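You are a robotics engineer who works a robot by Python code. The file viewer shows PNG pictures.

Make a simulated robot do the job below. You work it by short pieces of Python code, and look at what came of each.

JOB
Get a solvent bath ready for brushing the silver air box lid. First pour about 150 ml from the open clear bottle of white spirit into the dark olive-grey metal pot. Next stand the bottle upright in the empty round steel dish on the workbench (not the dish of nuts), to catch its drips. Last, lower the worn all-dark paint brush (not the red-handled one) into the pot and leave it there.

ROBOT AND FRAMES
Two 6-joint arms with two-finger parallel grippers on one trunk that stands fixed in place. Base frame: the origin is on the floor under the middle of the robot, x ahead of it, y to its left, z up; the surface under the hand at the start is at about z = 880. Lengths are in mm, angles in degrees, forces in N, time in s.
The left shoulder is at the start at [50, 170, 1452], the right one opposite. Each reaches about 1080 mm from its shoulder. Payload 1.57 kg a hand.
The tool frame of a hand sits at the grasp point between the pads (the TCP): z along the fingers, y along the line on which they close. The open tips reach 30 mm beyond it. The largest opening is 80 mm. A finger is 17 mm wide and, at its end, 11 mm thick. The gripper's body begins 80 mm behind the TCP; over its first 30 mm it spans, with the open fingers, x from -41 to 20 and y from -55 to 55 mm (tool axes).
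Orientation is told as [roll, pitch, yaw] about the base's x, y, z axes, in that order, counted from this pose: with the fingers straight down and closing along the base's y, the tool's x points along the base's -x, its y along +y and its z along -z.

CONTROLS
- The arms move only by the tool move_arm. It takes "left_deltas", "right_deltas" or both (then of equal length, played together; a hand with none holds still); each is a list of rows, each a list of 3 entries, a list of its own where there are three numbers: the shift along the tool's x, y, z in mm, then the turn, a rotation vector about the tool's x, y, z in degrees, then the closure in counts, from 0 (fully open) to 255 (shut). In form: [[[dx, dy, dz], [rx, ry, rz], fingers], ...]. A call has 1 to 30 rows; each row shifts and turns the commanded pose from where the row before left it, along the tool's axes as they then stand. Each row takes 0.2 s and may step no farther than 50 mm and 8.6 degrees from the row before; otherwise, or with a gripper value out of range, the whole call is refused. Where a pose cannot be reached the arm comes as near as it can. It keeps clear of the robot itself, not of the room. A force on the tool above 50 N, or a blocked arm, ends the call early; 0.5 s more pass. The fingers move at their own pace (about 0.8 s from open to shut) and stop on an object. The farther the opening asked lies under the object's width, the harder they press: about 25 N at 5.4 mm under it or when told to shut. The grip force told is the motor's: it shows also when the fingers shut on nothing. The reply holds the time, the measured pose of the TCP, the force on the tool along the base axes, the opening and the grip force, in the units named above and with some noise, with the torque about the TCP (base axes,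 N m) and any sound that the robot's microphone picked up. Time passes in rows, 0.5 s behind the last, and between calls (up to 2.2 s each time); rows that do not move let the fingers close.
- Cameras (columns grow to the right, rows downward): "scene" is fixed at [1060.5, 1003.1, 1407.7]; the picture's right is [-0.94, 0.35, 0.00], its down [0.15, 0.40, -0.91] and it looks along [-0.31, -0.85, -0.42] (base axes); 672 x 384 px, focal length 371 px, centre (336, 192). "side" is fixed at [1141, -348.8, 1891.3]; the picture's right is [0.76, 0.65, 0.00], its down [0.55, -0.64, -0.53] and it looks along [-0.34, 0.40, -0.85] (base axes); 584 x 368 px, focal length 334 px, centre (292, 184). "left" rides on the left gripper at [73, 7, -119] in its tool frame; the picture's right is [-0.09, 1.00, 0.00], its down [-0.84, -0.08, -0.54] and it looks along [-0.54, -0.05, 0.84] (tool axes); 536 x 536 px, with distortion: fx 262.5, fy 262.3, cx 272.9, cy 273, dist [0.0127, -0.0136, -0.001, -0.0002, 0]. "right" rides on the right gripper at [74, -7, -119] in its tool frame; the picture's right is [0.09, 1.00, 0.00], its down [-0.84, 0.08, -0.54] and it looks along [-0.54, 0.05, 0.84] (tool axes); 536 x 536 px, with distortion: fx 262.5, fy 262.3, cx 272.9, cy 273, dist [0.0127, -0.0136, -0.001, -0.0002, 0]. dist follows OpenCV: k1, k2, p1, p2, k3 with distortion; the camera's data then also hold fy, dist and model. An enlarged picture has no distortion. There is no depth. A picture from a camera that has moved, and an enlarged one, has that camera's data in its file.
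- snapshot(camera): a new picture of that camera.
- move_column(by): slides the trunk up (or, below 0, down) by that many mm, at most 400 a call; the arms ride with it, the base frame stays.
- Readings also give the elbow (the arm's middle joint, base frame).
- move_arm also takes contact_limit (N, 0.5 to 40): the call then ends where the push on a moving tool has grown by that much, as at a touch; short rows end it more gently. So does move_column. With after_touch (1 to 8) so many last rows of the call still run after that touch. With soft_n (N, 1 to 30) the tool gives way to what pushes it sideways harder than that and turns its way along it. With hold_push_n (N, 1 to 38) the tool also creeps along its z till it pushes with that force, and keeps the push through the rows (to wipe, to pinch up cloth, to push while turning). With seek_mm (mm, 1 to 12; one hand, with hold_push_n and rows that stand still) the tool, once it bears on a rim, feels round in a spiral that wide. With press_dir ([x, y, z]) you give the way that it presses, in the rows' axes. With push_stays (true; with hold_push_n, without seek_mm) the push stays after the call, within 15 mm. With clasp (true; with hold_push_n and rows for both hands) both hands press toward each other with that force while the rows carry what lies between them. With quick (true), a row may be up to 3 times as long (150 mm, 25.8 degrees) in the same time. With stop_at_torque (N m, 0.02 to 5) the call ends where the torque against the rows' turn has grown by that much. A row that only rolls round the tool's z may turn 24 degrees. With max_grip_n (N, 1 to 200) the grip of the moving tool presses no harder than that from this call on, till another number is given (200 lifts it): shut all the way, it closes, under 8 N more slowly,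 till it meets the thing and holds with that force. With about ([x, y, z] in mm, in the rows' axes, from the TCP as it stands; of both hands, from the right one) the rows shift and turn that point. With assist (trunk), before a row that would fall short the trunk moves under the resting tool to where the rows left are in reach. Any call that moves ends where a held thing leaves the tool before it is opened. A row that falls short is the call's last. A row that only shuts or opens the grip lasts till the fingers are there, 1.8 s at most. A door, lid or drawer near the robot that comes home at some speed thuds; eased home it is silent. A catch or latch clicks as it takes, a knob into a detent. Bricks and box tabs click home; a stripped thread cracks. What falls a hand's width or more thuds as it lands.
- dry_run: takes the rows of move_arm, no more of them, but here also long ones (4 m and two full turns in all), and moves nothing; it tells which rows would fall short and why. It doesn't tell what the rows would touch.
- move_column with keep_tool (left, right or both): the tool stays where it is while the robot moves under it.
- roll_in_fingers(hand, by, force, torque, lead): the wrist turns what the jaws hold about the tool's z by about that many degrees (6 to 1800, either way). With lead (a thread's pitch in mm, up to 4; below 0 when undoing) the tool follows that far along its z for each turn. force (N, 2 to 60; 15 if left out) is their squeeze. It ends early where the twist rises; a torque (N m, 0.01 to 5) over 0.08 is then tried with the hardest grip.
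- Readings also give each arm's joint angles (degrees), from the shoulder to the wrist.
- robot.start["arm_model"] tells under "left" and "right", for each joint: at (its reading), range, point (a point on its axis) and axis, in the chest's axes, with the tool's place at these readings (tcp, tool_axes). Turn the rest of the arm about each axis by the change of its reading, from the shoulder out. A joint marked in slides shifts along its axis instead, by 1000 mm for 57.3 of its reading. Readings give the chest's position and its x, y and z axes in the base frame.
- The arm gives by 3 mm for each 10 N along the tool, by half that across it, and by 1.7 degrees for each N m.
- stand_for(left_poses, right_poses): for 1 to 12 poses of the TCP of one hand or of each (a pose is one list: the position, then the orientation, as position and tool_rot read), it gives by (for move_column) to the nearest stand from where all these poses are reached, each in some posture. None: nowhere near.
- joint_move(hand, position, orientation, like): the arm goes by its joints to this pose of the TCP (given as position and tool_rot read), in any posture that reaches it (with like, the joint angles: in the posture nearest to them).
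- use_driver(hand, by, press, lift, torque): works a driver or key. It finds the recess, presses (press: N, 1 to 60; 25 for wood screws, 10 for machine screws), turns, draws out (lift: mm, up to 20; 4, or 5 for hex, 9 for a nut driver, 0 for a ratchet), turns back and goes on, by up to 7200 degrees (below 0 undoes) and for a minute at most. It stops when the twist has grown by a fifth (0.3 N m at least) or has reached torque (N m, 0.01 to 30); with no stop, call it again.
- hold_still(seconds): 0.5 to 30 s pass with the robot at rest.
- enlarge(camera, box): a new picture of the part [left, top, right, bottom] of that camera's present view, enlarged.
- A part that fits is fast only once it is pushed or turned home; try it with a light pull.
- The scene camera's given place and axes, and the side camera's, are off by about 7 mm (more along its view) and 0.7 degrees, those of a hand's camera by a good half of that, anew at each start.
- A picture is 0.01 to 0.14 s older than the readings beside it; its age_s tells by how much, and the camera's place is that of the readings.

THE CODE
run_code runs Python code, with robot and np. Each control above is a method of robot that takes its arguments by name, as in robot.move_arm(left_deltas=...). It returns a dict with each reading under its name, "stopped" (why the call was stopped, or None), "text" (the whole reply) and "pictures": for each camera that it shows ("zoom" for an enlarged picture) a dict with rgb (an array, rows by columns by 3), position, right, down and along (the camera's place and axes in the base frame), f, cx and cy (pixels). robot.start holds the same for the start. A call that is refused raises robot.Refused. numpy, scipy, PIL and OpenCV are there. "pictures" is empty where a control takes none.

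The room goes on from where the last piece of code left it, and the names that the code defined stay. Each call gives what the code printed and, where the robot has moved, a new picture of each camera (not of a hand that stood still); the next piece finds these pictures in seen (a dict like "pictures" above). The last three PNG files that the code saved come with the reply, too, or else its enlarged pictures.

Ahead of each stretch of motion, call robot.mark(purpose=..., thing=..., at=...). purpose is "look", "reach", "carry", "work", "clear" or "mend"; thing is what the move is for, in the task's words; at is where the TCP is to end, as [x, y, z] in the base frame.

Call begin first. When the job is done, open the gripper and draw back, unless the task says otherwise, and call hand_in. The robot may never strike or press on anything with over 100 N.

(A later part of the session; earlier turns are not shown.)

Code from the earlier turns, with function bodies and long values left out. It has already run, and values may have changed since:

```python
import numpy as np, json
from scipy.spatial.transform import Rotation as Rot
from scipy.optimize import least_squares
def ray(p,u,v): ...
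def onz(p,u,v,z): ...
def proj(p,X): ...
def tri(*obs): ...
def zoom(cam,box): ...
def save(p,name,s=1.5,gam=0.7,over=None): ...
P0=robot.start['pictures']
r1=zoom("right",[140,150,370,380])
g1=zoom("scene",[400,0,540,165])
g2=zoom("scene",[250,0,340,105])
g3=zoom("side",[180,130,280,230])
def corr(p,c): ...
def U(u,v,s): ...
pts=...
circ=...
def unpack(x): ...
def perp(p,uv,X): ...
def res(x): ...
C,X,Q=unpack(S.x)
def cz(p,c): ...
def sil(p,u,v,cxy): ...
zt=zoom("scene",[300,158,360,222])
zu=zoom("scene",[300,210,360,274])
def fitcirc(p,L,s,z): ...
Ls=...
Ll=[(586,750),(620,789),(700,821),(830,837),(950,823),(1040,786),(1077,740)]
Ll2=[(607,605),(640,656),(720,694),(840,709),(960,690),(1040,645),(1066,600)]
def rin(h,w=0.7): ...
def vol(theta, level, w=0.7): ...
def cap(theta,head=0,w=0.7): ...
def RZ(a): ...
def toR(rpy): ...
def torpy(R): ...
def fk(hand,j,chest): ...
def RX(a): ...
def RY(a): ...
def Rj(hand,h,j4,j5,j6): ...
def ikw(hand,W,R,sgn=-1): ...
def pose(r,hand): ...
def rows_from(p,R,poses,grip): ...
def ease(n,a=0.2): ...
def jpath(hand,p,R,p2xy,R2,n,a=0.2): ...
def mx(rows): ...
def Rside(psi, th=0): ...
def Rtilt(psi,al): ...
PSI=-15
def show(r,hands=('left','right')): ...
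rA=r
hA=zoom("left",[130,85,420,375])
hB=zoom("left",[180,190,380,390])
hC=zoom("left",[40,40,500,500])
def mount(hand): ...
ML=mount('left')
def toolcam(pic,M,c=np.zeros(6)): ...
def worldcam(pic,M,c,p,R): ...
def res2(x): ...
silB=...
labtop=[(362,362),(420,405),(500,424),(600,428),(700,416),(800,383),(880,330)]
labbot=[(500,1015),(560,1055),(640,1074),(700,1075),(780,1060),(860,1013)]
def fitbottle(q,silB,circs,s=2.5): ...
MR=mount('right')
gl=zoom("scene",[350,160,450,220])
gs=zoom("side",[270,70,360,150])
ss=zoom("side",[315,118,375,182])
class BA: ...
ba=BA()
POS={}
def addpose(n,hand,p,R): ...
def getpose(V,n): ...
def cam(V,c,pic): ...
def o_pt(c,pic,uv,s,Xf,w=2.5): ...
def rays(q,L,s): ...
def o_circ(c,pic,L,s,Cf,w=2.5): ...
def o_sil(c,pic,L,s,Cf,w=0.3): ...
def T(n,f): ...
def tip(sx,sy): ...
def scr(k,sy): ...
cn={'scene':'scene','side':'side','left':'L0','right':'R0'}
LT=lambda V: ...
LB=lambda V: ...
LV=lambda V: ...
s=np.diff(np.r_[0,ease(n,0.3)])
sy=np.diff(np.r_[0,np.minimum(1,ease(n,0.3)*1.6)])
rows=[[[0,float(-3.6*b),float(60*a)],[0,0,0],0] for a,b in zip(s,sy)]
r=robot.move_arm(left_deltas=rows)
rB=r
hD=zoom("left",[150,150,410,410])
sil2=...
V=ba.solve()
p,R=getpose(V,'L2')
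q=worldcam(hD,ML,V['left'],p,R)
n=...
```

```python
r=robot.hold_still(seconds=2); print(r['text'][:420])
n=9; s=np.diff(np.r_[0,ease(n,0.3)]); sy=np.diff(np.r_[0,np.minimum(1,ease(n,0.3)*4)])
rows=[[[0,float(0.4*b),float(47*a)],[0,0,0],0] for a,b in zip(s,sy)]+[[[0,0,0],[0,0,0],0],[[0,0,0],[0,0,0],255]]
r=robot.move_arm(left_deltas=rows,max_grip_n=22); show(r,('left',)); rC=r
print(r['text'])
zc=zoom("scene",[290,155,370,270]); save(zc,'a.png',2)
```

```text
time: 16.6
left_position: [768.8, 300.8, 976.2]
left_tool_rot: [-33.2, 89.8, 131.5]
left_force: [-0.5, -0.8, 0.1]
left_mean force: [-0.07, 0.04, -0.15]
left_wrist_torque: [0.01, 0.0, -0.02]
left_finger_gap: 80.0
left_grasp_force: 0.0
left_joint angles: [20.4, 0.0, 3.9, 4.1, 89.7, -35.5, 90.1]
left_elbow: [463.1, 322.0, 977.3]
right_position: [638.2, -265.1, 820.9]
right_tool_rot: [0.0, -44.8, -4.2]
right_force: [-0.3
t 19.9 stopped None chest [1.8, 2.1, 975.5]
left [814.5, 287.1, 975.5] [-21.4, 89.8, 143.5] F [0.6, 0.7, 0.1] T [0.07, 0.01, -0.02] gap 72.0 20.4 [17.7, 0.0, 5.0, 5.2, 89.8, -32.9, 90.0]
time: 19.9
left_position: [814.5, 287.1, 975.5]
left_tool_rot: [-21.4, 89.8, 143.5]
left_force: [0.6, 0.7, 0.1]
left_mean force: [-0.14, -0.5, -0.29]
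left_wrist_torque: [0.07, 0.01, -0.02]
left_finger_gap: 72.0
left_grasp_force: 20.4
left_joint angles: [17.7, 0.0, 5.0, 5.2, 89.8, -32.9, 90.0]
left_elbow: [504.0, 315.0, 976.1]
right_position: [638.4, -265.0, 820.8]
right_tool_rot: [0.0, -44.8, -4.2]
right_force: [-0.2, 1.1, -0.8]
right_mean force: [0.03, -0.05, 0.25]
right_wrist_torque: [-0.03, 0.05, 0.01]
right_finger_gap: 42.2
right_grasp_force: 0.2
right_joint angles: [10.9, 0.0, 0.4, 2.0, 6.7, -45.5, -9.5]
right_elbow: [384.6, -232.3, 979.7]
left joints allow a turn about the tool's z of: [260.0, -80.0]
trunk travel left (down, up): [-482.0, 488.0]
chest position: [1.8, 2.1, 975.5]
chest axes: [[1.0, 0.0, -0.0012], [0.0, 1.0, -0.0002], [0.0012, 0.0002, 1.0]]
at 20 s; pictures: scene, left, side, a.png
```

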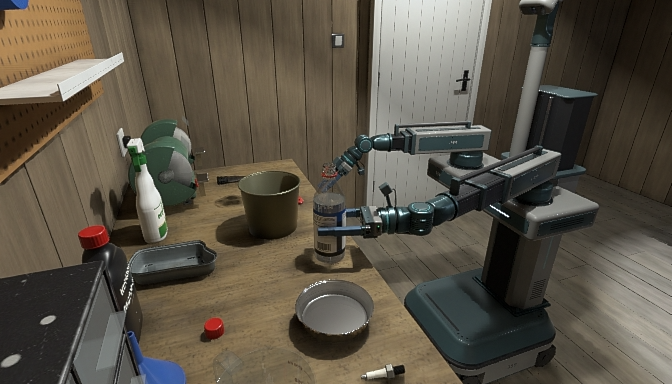

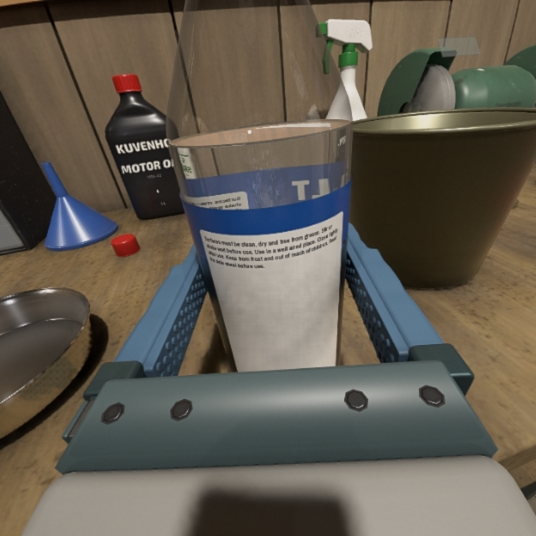

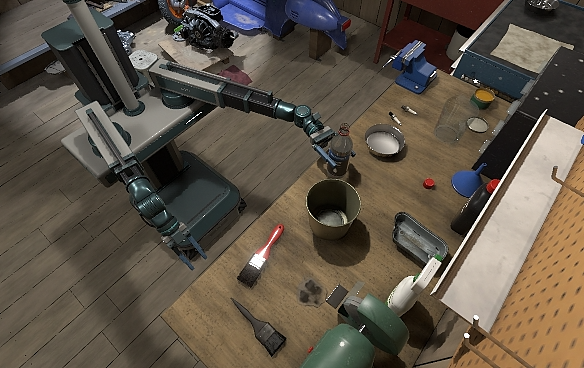

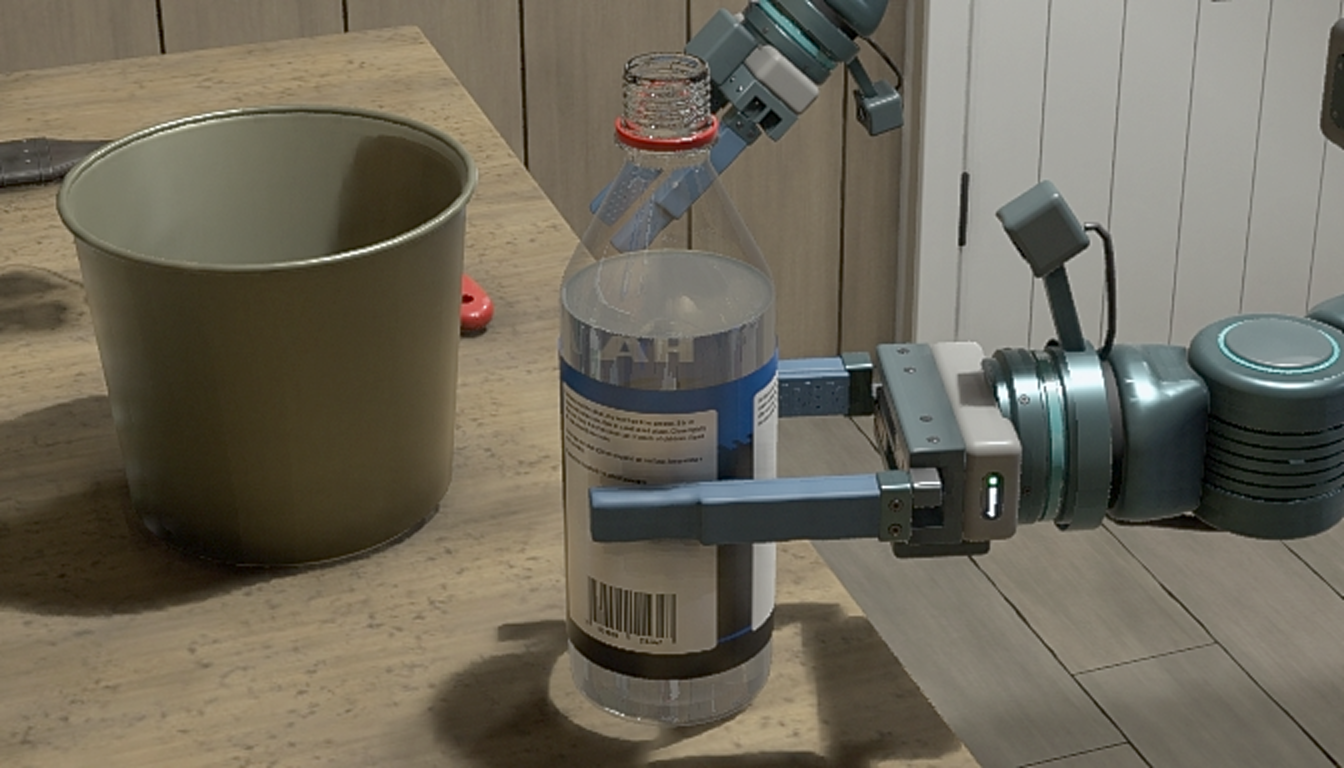

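```python
POT=V['pot'].copy(); DISH=V['dish'].copy()
pC,RC=pose(rC,'left')
dpour=RZ(PSI)@np.array([0,-1.,0]); Tp=np.array([POT[0],POT[1],0])-172*dpour; print(Tp)
robot.mark(purpose="carry",thing="open clear bottle of white spirit",at=[float(Tp[0]),float(Tp[1]),1057])
r=robot.move_column(by=82); show(r,('left',))
p,R=pose(r,'left')
assert r['left_finger_gap']>70 and not r['stopped']
# commanded frame is the level one at heading PSI
Rc=Rside(PSI-0.1); d=Tp-pC; d[2]=0
n=22; s1=np.r_[ease(16,0.35),np.ones(6)]; s2=ease(n,0.3)
poses=[(p+d*a,Rc@RZ(66*b)) for a,b in zip(s1,s2)]
rows=rows_from(p,Rc,poses,255); print(mx(rows))
dr=robot.dry_run(left_deltas=rows); print(dr['text'])
if 'every row' in dr['text']:
    r=robot.move_arm(left_deltas=rows); show(r,('left',))
    W0=[]
    for i in range(2):
        r=robot.hold_still(seconds=3); W0.append(r['left_mean force']); print(r['left_mean force'],r['left_position'],r['left_tool_rot'],r['left_wrist_torque'])
    rD=r
    p,R=pose(r,'left'); print('tilt',np.degrees(np.arccos(R[2,0])),R[:,2])
    z1_=zoom("scene",[200,130,340,250]); save(z1_,'a.png',2)
    z2_=zoom("side",[300,120,430,245]); save(z2_,'b.png',2.5)
```

```text
[963.28 270.08   0.  ]
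t 21.4 stopped None chest [1.1, 1.0, 1059.0]
left [815.1, 288.7, 1057.8] [-70.9, 90.0, 93.8] F [0.2, 0.8, -5.5] T [-0.02, -0.02, 0.0] gap 72.0 20.8 [17.7, 0.0, 5.0, 5.2, 90.1, -33.0, 89.8]
(np.float64(14.398859985425185), np.float64(4.285714285714297))
every row is in reach
t 26.5 stopped None chest [1.3, 1.0, 1059.0]
left [961.9, 270.9, 1058.1] [-90.1, 24.1, 75.1] F [-1.1, -0.5, -6.8] T [-0.04, -0.04, -0.01] gap 72.1 21.6 [12.8, 0.0, 8.9, 9.1, 90.5, -27.8, 23.8]
[-0.02, -0.1, -5.23] [961.8, 270.9, 1058.1] [-90.1, 24.1, 75.1] [-0.06, 0.02, 0.0]
[0.08, 0.09, -5.26] [961.8, 270.9, 1058.1] [-90.1, 24.1, 75.1] [-0.04, 0.01, 0.03]
tilt 65.89999999999999 [ 0.97 -0.26  0.  ]
at 33 s; pictures: scene, right, left, side, a.png, b.png
```

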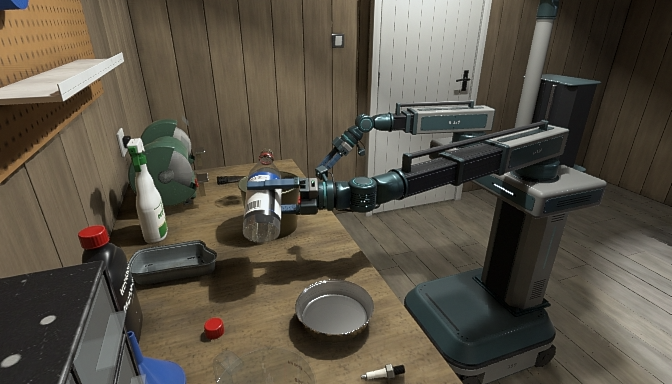

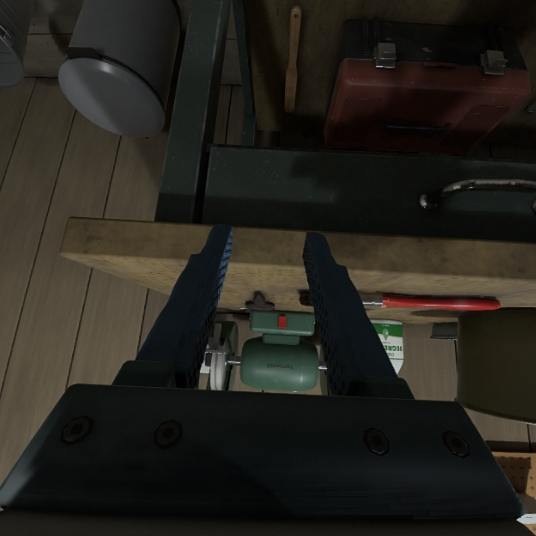

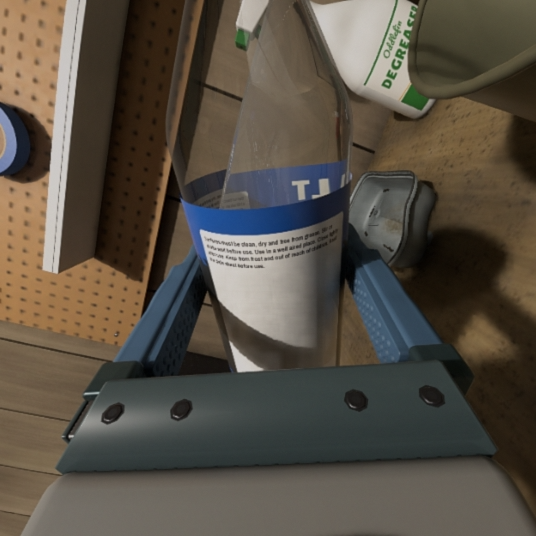

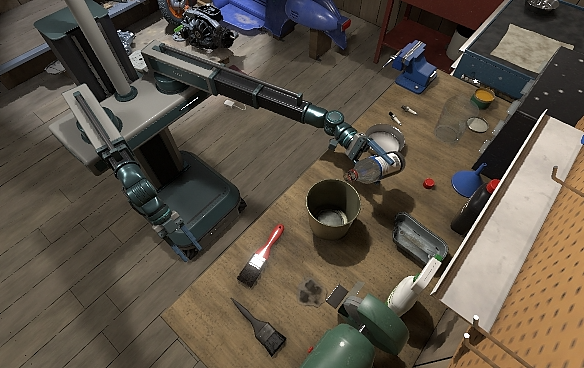

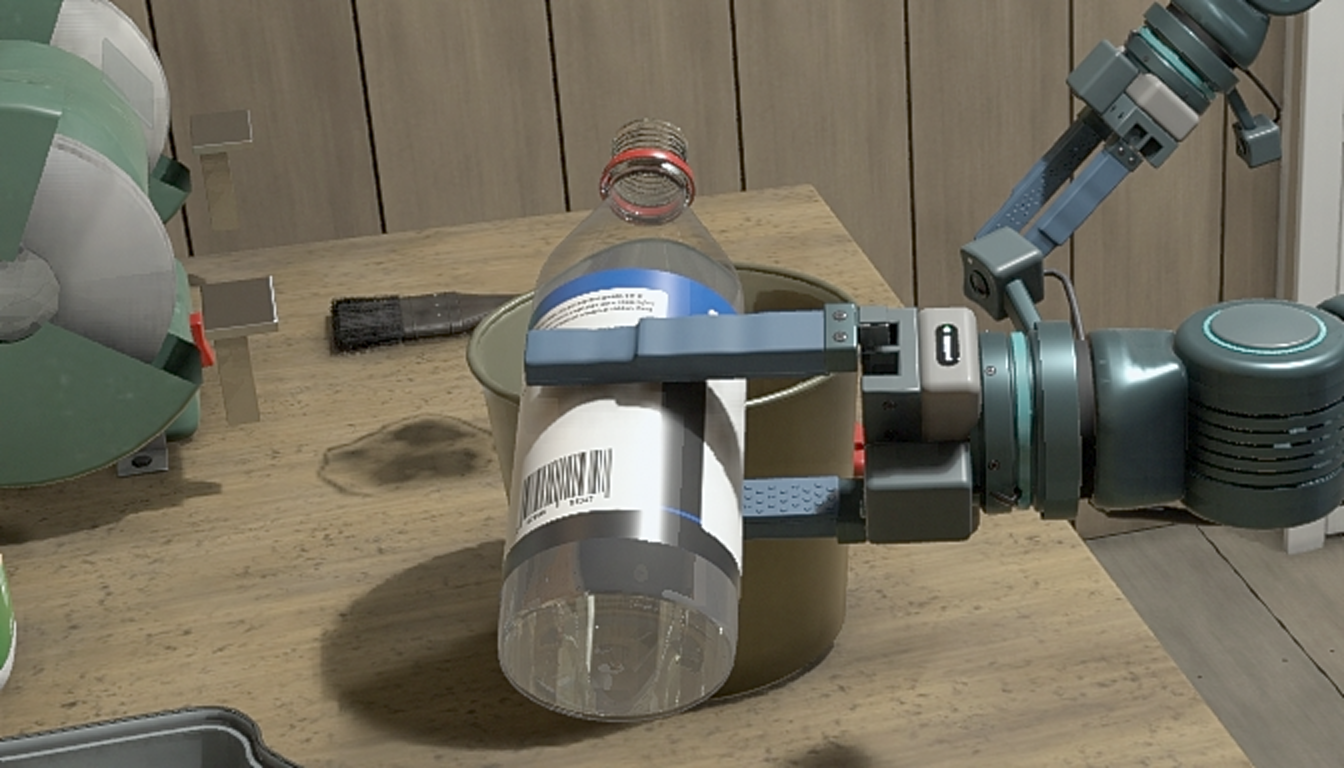

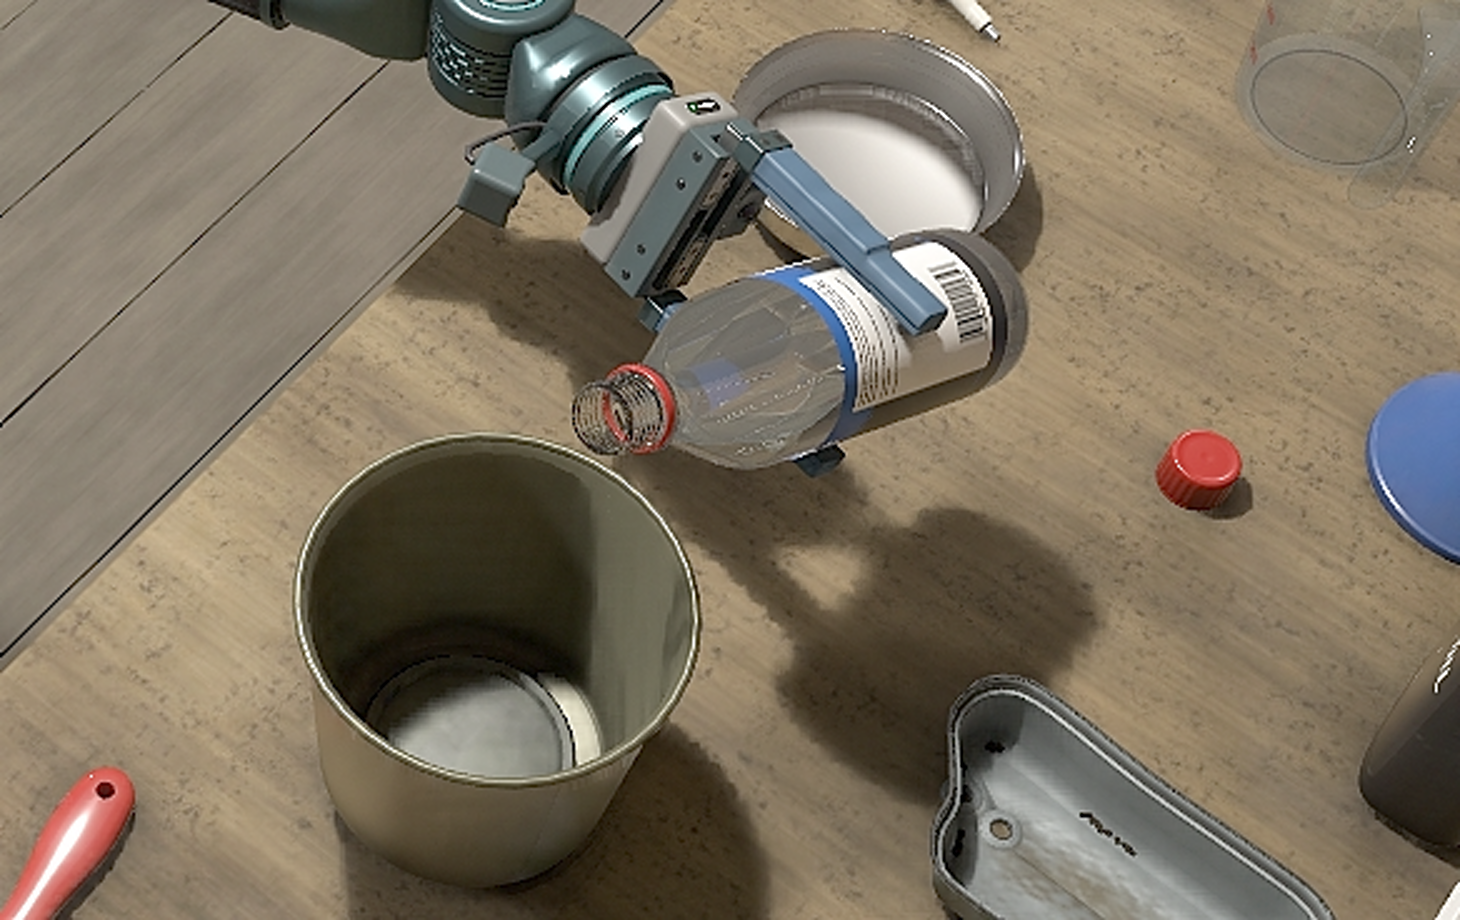

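```python
from scipy.optimize import brentq
def cz(p,c): return corr(p,V[c])
HG=975.5-879.3   # grip height over the bottle's base
V0=vol(0,1038.8-879.3); print(V0)
def bottle_pts(p,R,Vl,w=0.7):
    ax=R[:,0]; base=p-ax*HG; th=np.degrees(np.arccos(ax[2]))
    t=np.linspace(0,2*np.pi,60); rings=[]
    for h,rr in [(242.9,14),(140.4,38.1),(22.2,38.1)]:
        rings.append(base+ax*h+rr*(np.outer(np.cos(t),R[:,1])+np.outer(np.sin(t),R[:,2])))
    lev=brentq(lambda L:vol(th,L,w)-Vl,-40,242); e1=np.cross(ax,[0,0,1.]); e1/=np.linalg.norm(e1); e2=np.cross(e1,ax)
    L=[]
    for h in np.arange(2,242,2.):
        a=(lev-h*ax[2])/e2[2]; rr=rin(h,w)
        if abs(a)<rr:
            for sg in(1,-1): L.append(base+ax*h+e2*a+sg*e1*np.sqrt(rr*rr-a*a))
    return rings+[np.array(L)],lev+base[2],base+ax*242.9-e2*12.6
p,R=pose(rD,'left'); ov,lev,lip=bottle_pts(p,R,V0); print('level',lev,'lip',lip,'lip-pot',lip[:2]-POT[:2])
hE=zoom("left",[140,0,380,240]); save(worldcam(hE,ML,V['left'],p,R),'a.png',2.2,over=ov)
sE=zoom("side",[335,145,410,195]); save(cz(sE,'side'),'b.png',2.5,over=ov)
cE=zoom("scene",[225,145,305,245]); save(cz(cE,'scene'),'c.png',2.5,over=ov)
```

```text
694.8965107876602
level 1090.2327507297086 lip [ 926.04  136.52 1106.5 ] lip-pot [ 7.28 32.58]
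at 33 s; pictures: a.png, b.png, c.png
```

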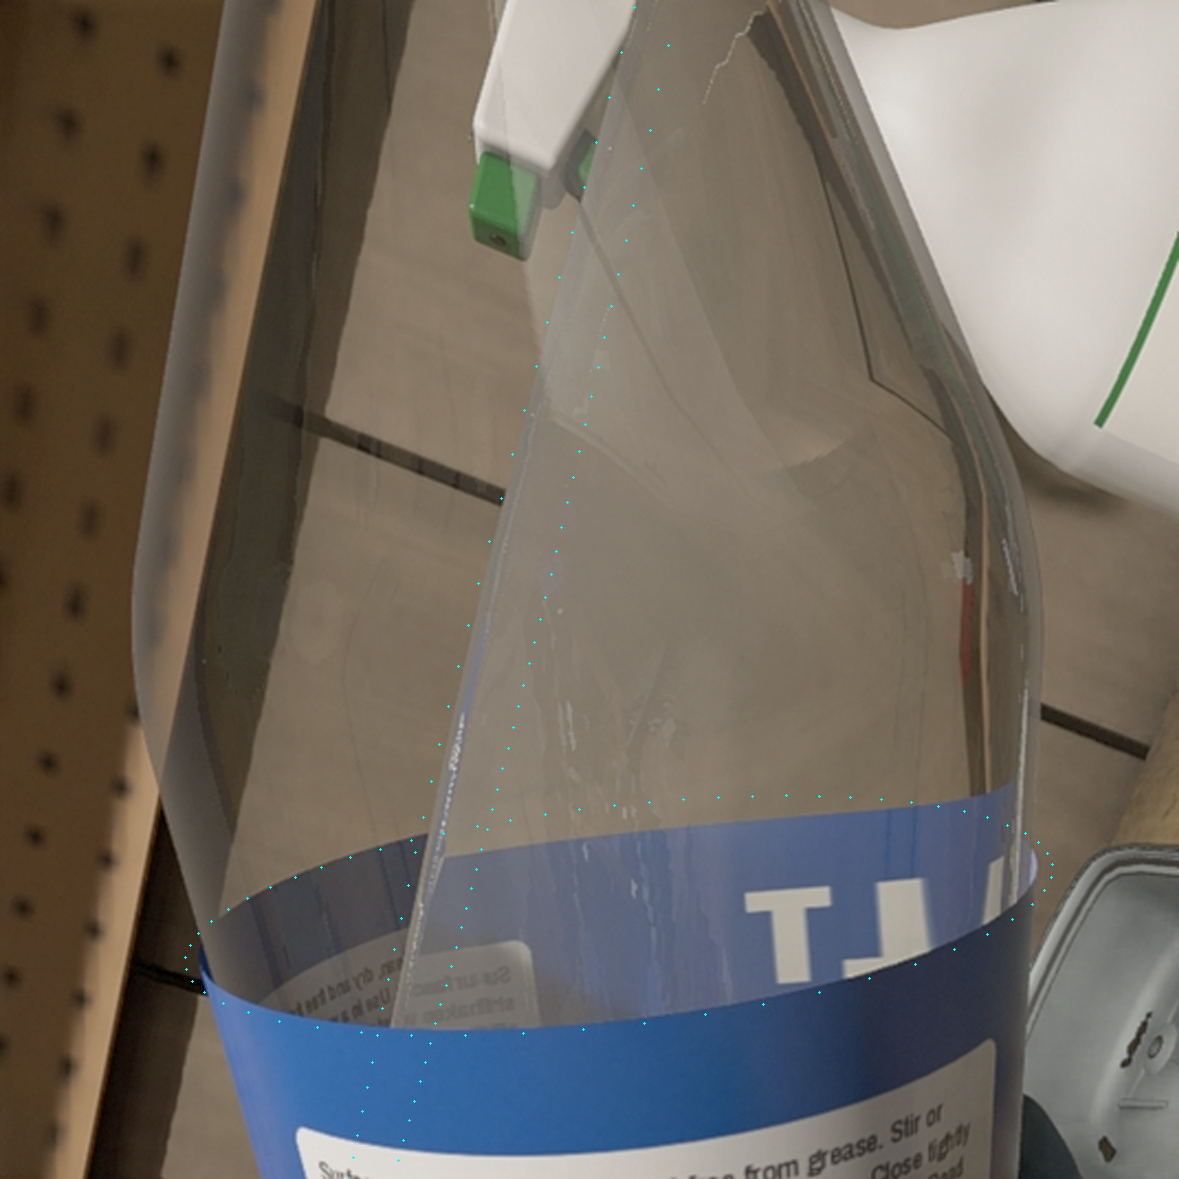

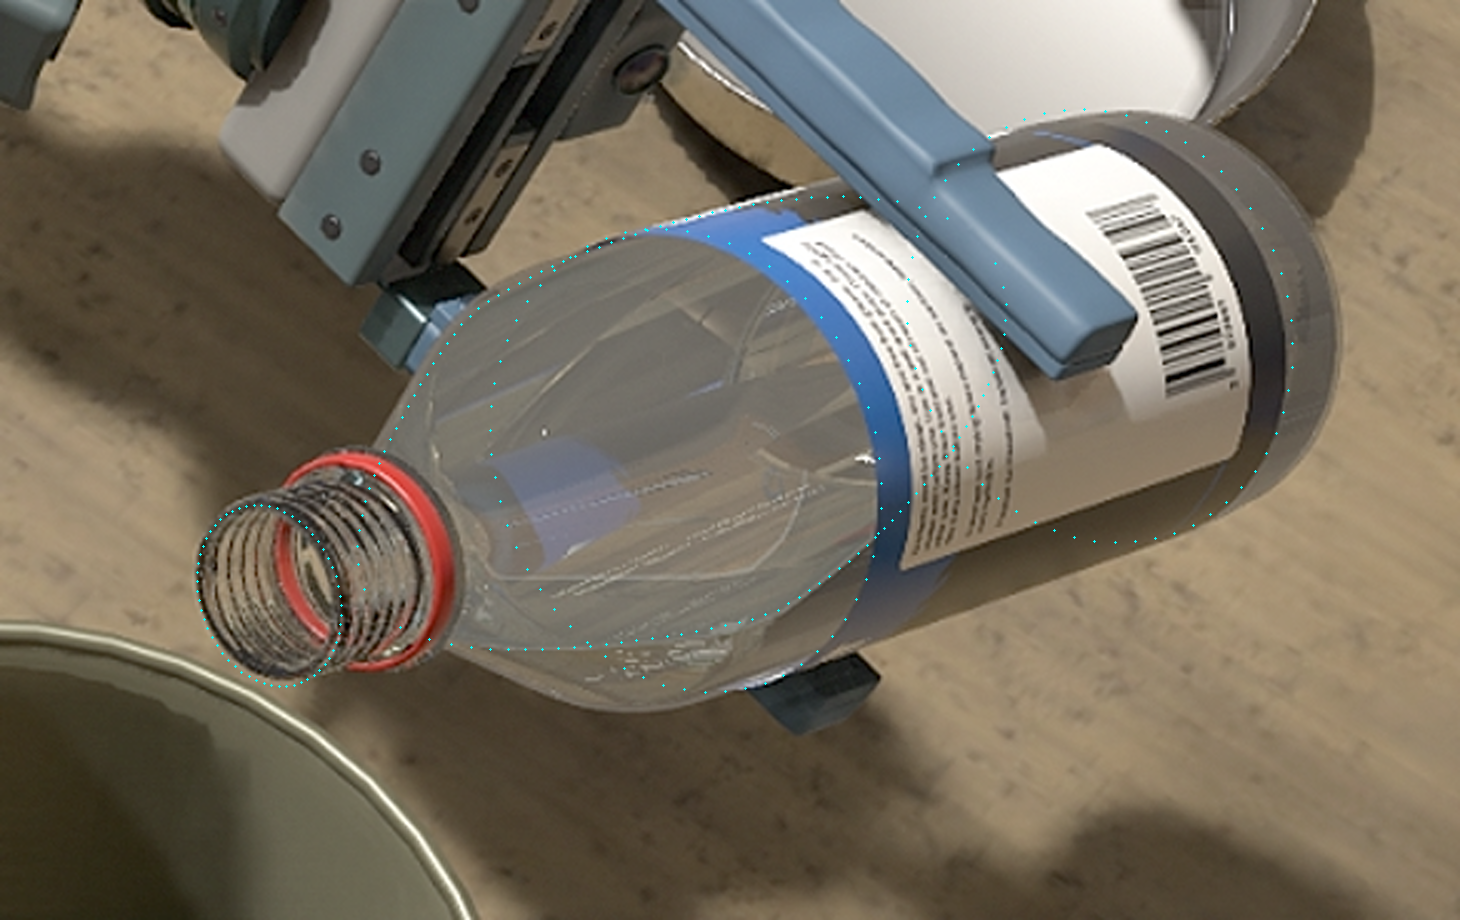

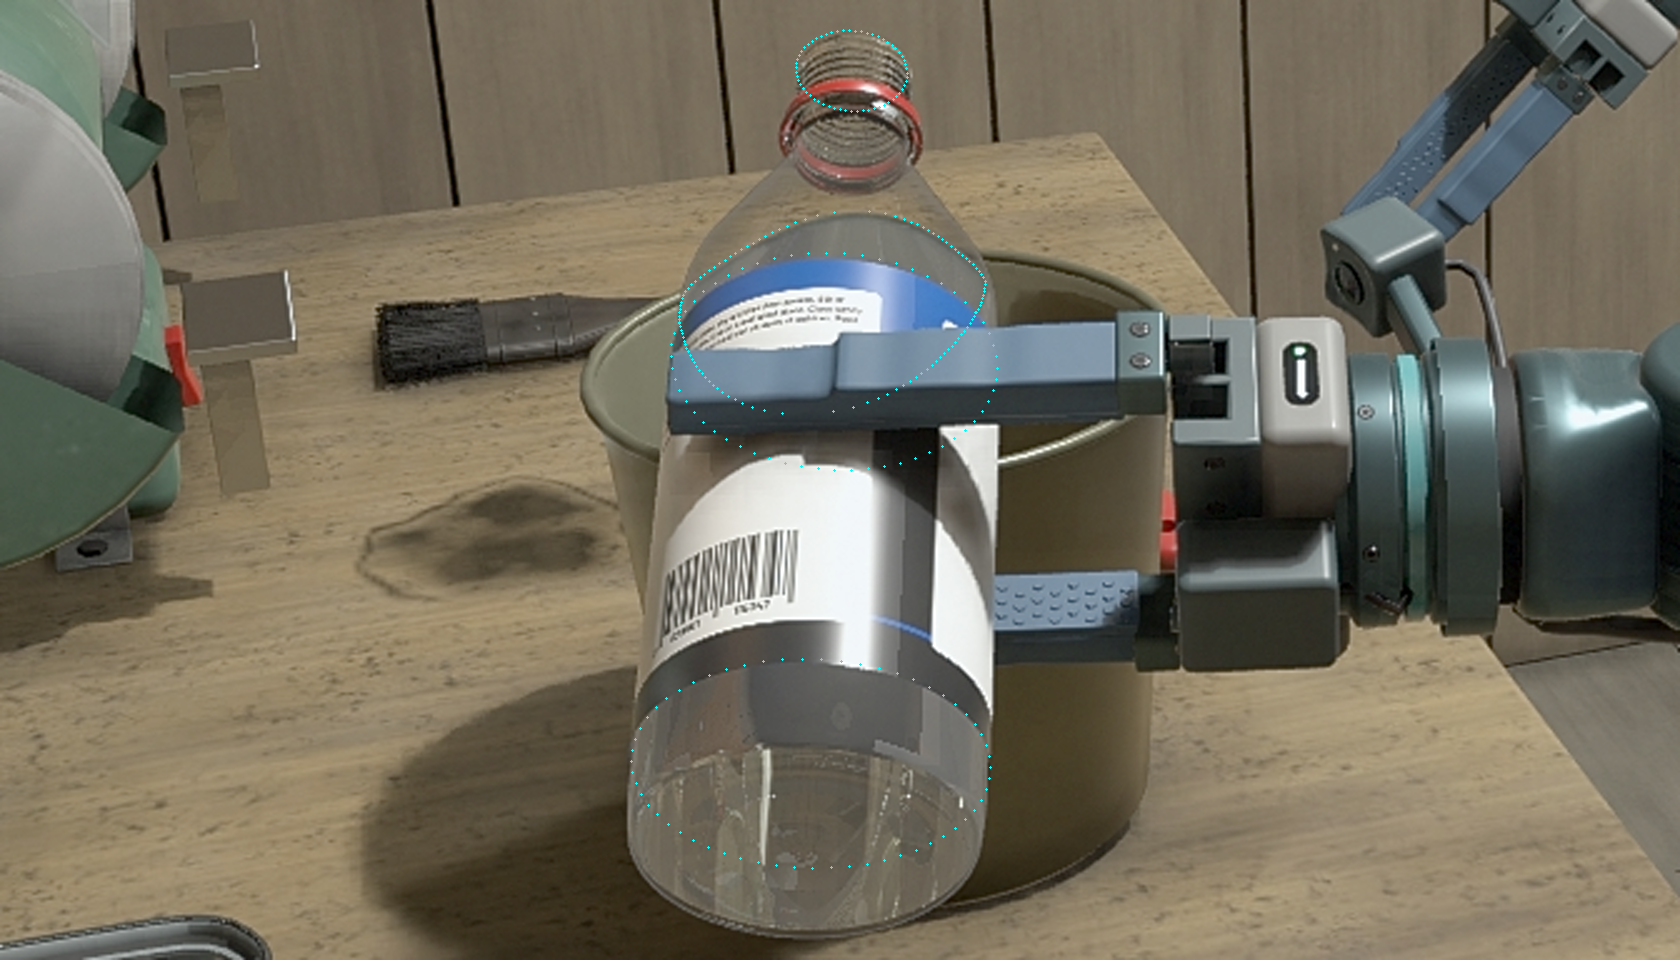

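```python
robot.mark(purpose="work",thing="pour white spirit into the dark olive-grey metal pot",at=[962,271,1058])
steps=[1.2,2.2,2.4,2.2,1.8,1.4,1.1,1.0,0.8,0.5]; print(sum(steps))
r=robot.move_arm(left_deltas=[[[0,0,0],[0,0,a],255] for a in steps]); show(r,('left',))
log=[]
def look(tag):
    a=robot.enlarge(camera="left",box=[140,0,380,240]); b=robot.enlarge(camera="side",box=[300,150,400,240])
    log.append((tag,a,b)); return a['pictures']['zoom'],b['pictures']['zoom']
a0,b0=look(r['time'])
for i in range(2):
    r=robot.hold_still(seconds=1.5); print(r['time'],r['left_mean force'],r['left_tool_rot'],r['left_position'])
a1_,b1_=look(r['time']); rE=r
p,R=pose(r,'left'); print('tilt',np.degrees(np.arccos(R[2,0])))
save(b0,'a.png',2); save(b1_,'b.png',2)
ov=[bottle_pts(p,R,V0-dv)[0][3] for dv in (50,100,150)]
save(worldcam(a1_,ML,V['left'],p,R),'c.png',2.2,over=ov)
print(log[-1][1].keys())
```

```text
14.6
t 35.1 stopped None chest [1.3, 1.0, 1059.0]
left [962.1, 272.4, 1058.2] [-90.2, 9.4, 75.1] F [1.1, 0.5, -5.0] T [-0.01, 0.03, -0.02] gap 72.0 21.4 [12.8, 0.0, 8.9, 9.1, 90.5, -27.9, 8.9]
37.0 [0.16, 0.13, -4.76] [-90.2, 9.5, 75.1] [962.2, 272.4, 1058.2]
38.7 [0.0, -0.05, -5.0] [-90.2, 9.5, 75.1] [962.2, 272.4, 1058.2]
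tilt 80.49999999999999
dict_keys(['stopped', 'text', '2.22 times; it has an f, cx and cy of its own', 'pictures'])
at 39 s; pictures: scene, left, side, a.png, b.png, c.png
```

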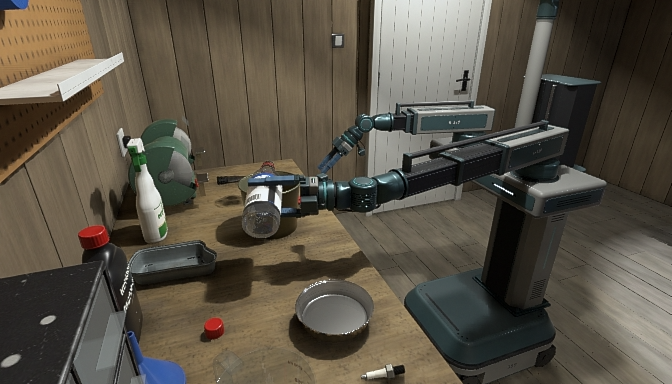

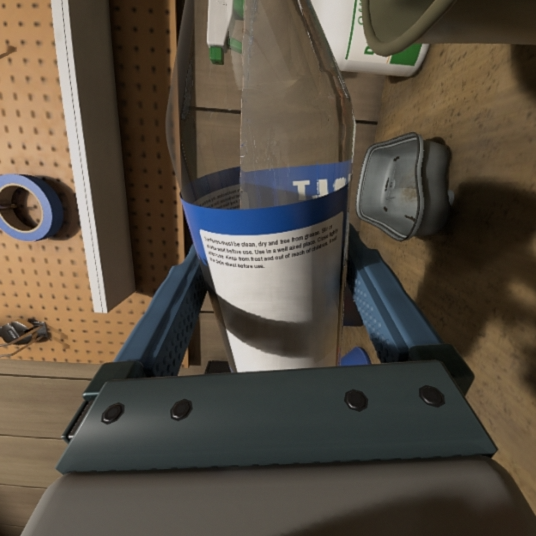

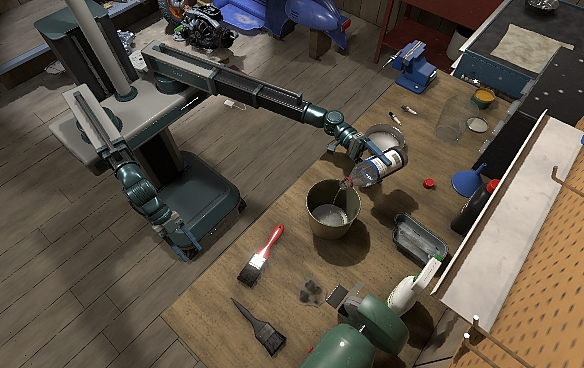

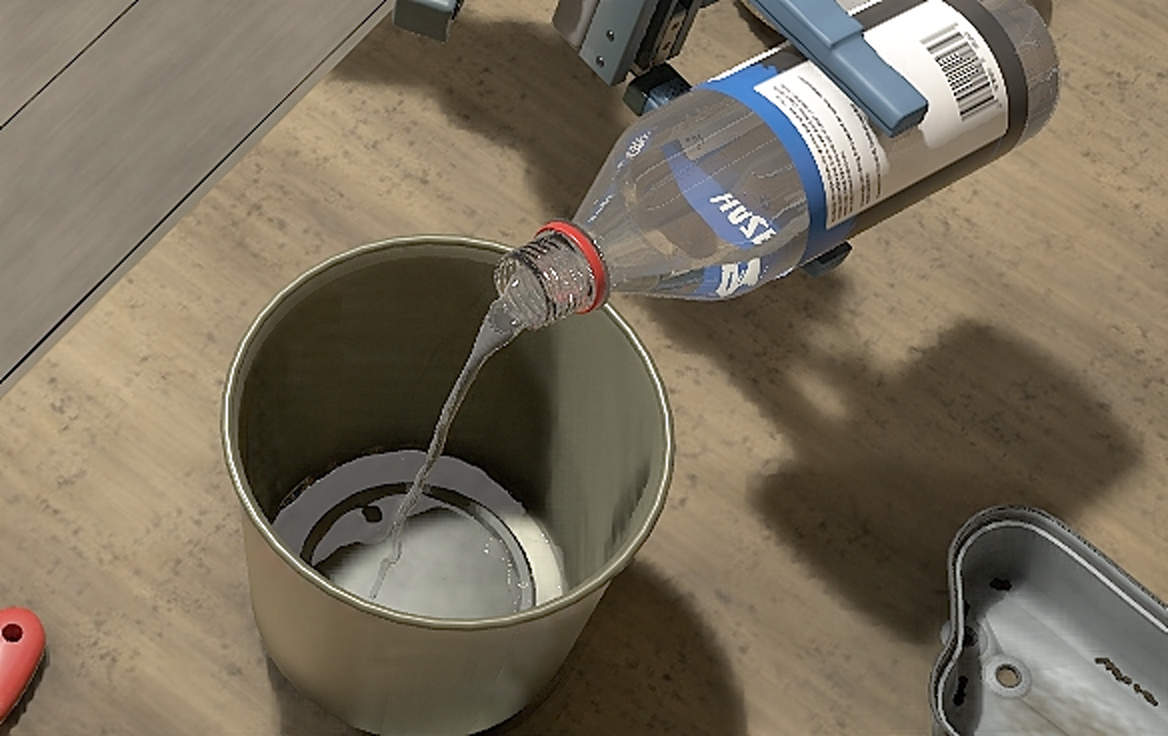

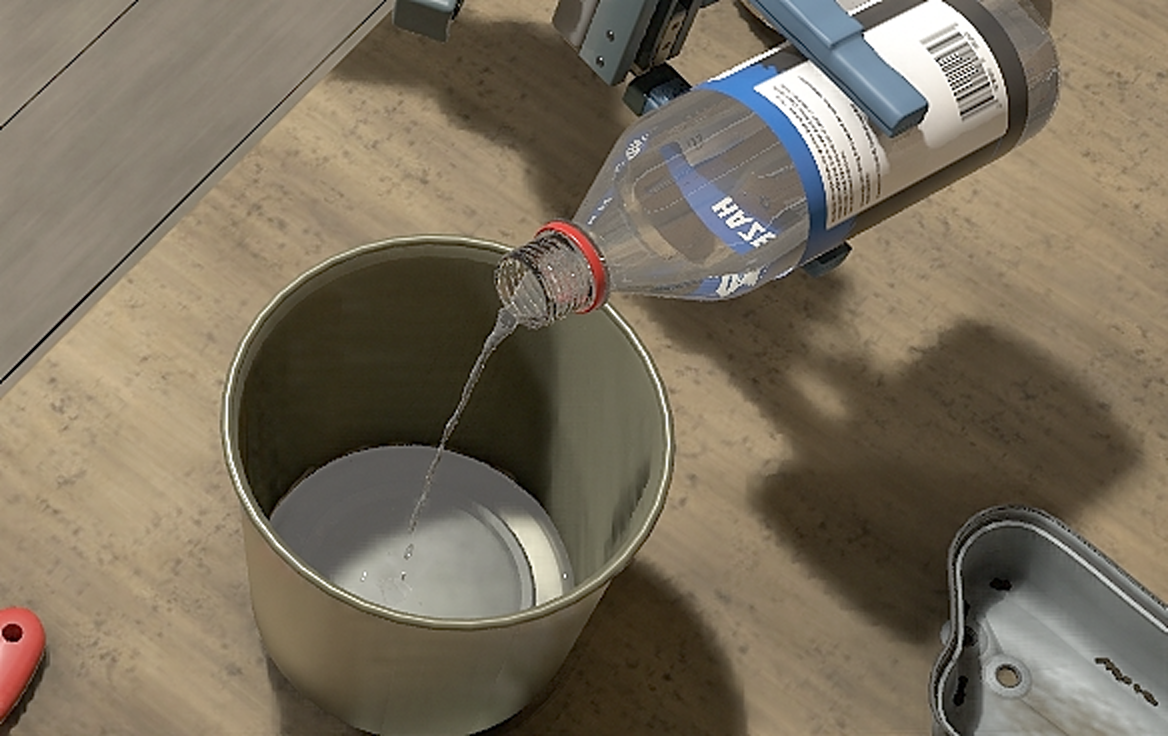

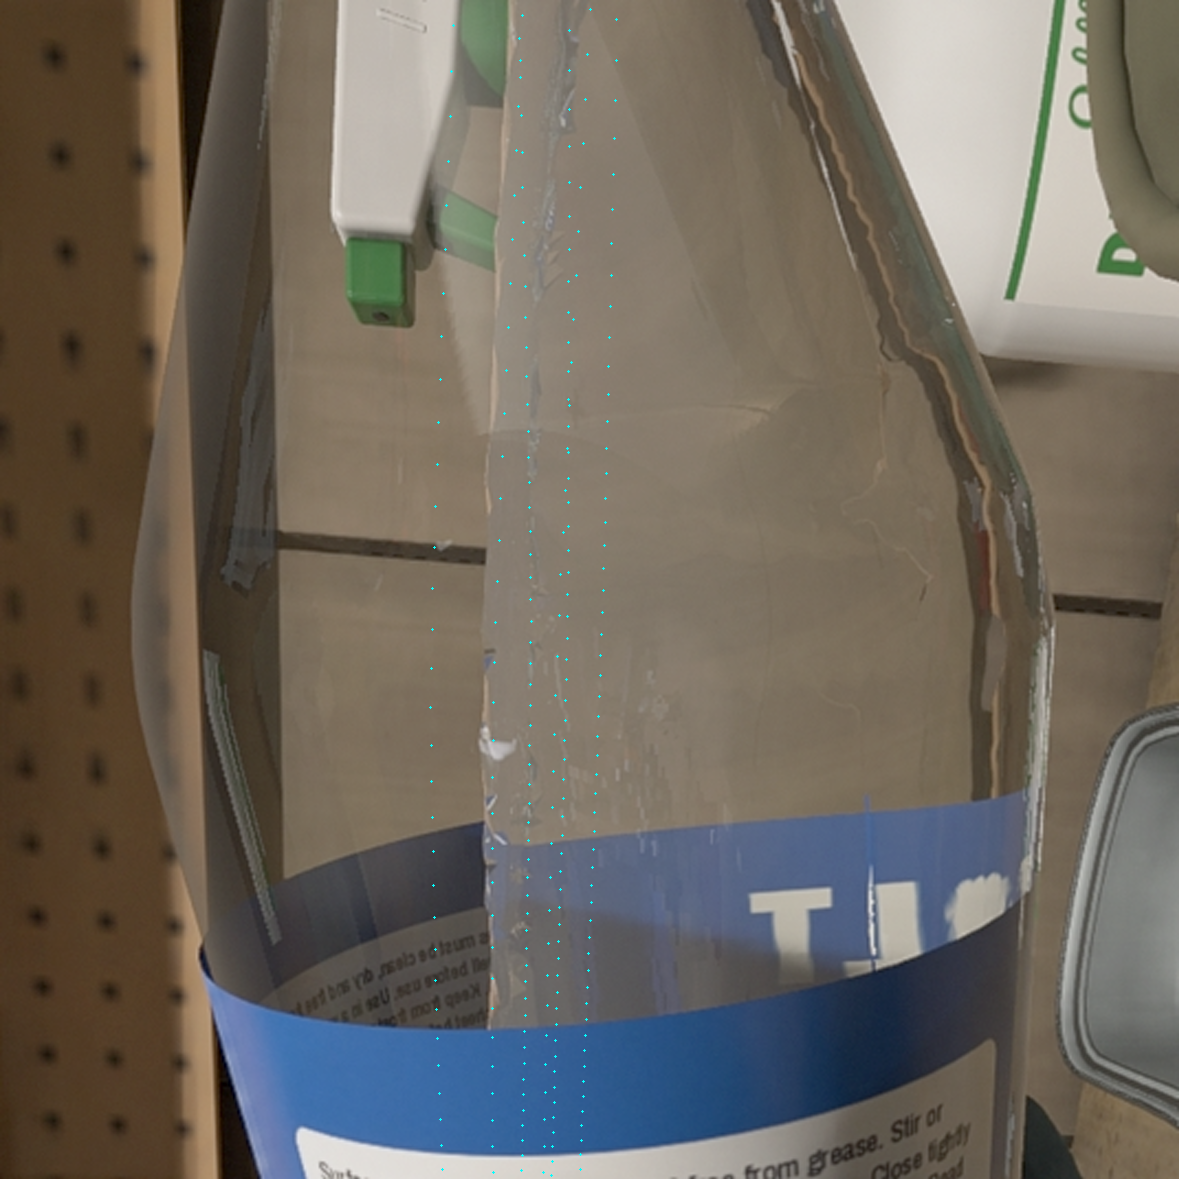

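```python
qT=toolcam(hE,ML,V['left'])
near=[(215,982),(260,1010),(320,1024),(420,1030),(540,1027),(660,1017),(780,996),(880,972),(960,941),(1020,905)]
far=[(225,915),(290,880),(350,856),(420,835)]
silE=[(200,950),(228,1060),(258,1170),(1037,865),(1028,990),(1025,1090)]
def fE(x):
    y,z,xl,rr=x; out=[]
    for u,v in near+far:
        o,d=ray(qT,u/2.2,v/2.2); P=o+d*(xl-o[0])/d[0]; out.append((np.hypot(P[1]-y,P[2]-z)-rr)*(0.5 if (u,v) in near else 0.3))
    for u,v in silE:
        o,d=ray(qT,u/2.2,v/2.2); n=np.array([-d[2],d[1]]);n/=np.linalg.norm(n); out.append(abs((o[1:]-[y,z])@n)-rr)
    out.append((rr-38.1)*1.0)
    return out
SE=least_squares(fE,[0,0,44,38]); print(SE.x,np.array(SE.fun))
def level_from(pic,r,pix,s=2.2,w=0.7,off=None):
    off=SE.x if off is None else off
    p,R=pose(r,'left'); q=toolcam(pic,ML,V['left']); out=[]; hg=140.4-off[2]; th=np.degrees(np.arccos(R[2,0]))
    for u,v in pix:
        o,d=ray(q,u/s,v/s)
        t=np.arange(50,130,0.02); P=o+np.outer(t,d); g=np.hypot(P[:,1]-off[0],P[:,2]-off[1])-rin(P[:,0]+hg,w); P=P[np.argmax(g<0)]
        L=(R@(P-np.array([-hg,off[0],off[1]])))[2]; out.append((L,vol(th,L,w)))
    return np.array(out)
base=level_from(hE,rD,[(398,1010),(422,900),(444,800),(466,700),(488,600),(511,500),(535,400)]); print(base.T, V0)
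now=level_from(a1_,rE,[(491,1010),(486,900),(483,800),(482,700),(484,600),(487,500),(491,400)]); print(now.T, base[:,1].mean()-now[:,1].mean())
save(a0,'a.png',2.2)
rr_=robot.enlarge(camera="left",box=[140,0,380,240]); a2_=rr_['pictures']['zoom']; save(a2_,'b.png',2.2); print(rr_['text'])
```

```text
[-0.16  3.22 43.49 38.06] [-0.2   0.16  0.3   0.14  0.06  0.22  0.17  0.31  0.17  0.15  0.09  0.11  0.42  0.76 -0.5  -0.18 -0.   -0.2  -0.31 -0.02 -0.04]
[[ 70.77  70.78  70.82  70.9   71.09  71.28  71.43]
 [690.61 690.66 690.91 691.49 692.74 694.   695.  ]] 694.8965107876602
[[ 30.54  30.88  31.08  31.19  31.24  31.3   31.32]
 [599.84 604.28 607.03 608.51 609.13 609.94 610.15]] 85.21812408260269
2.22 times; it has an f, cx and cy of its own
at 42 s; pictures: a.png, b.png
```

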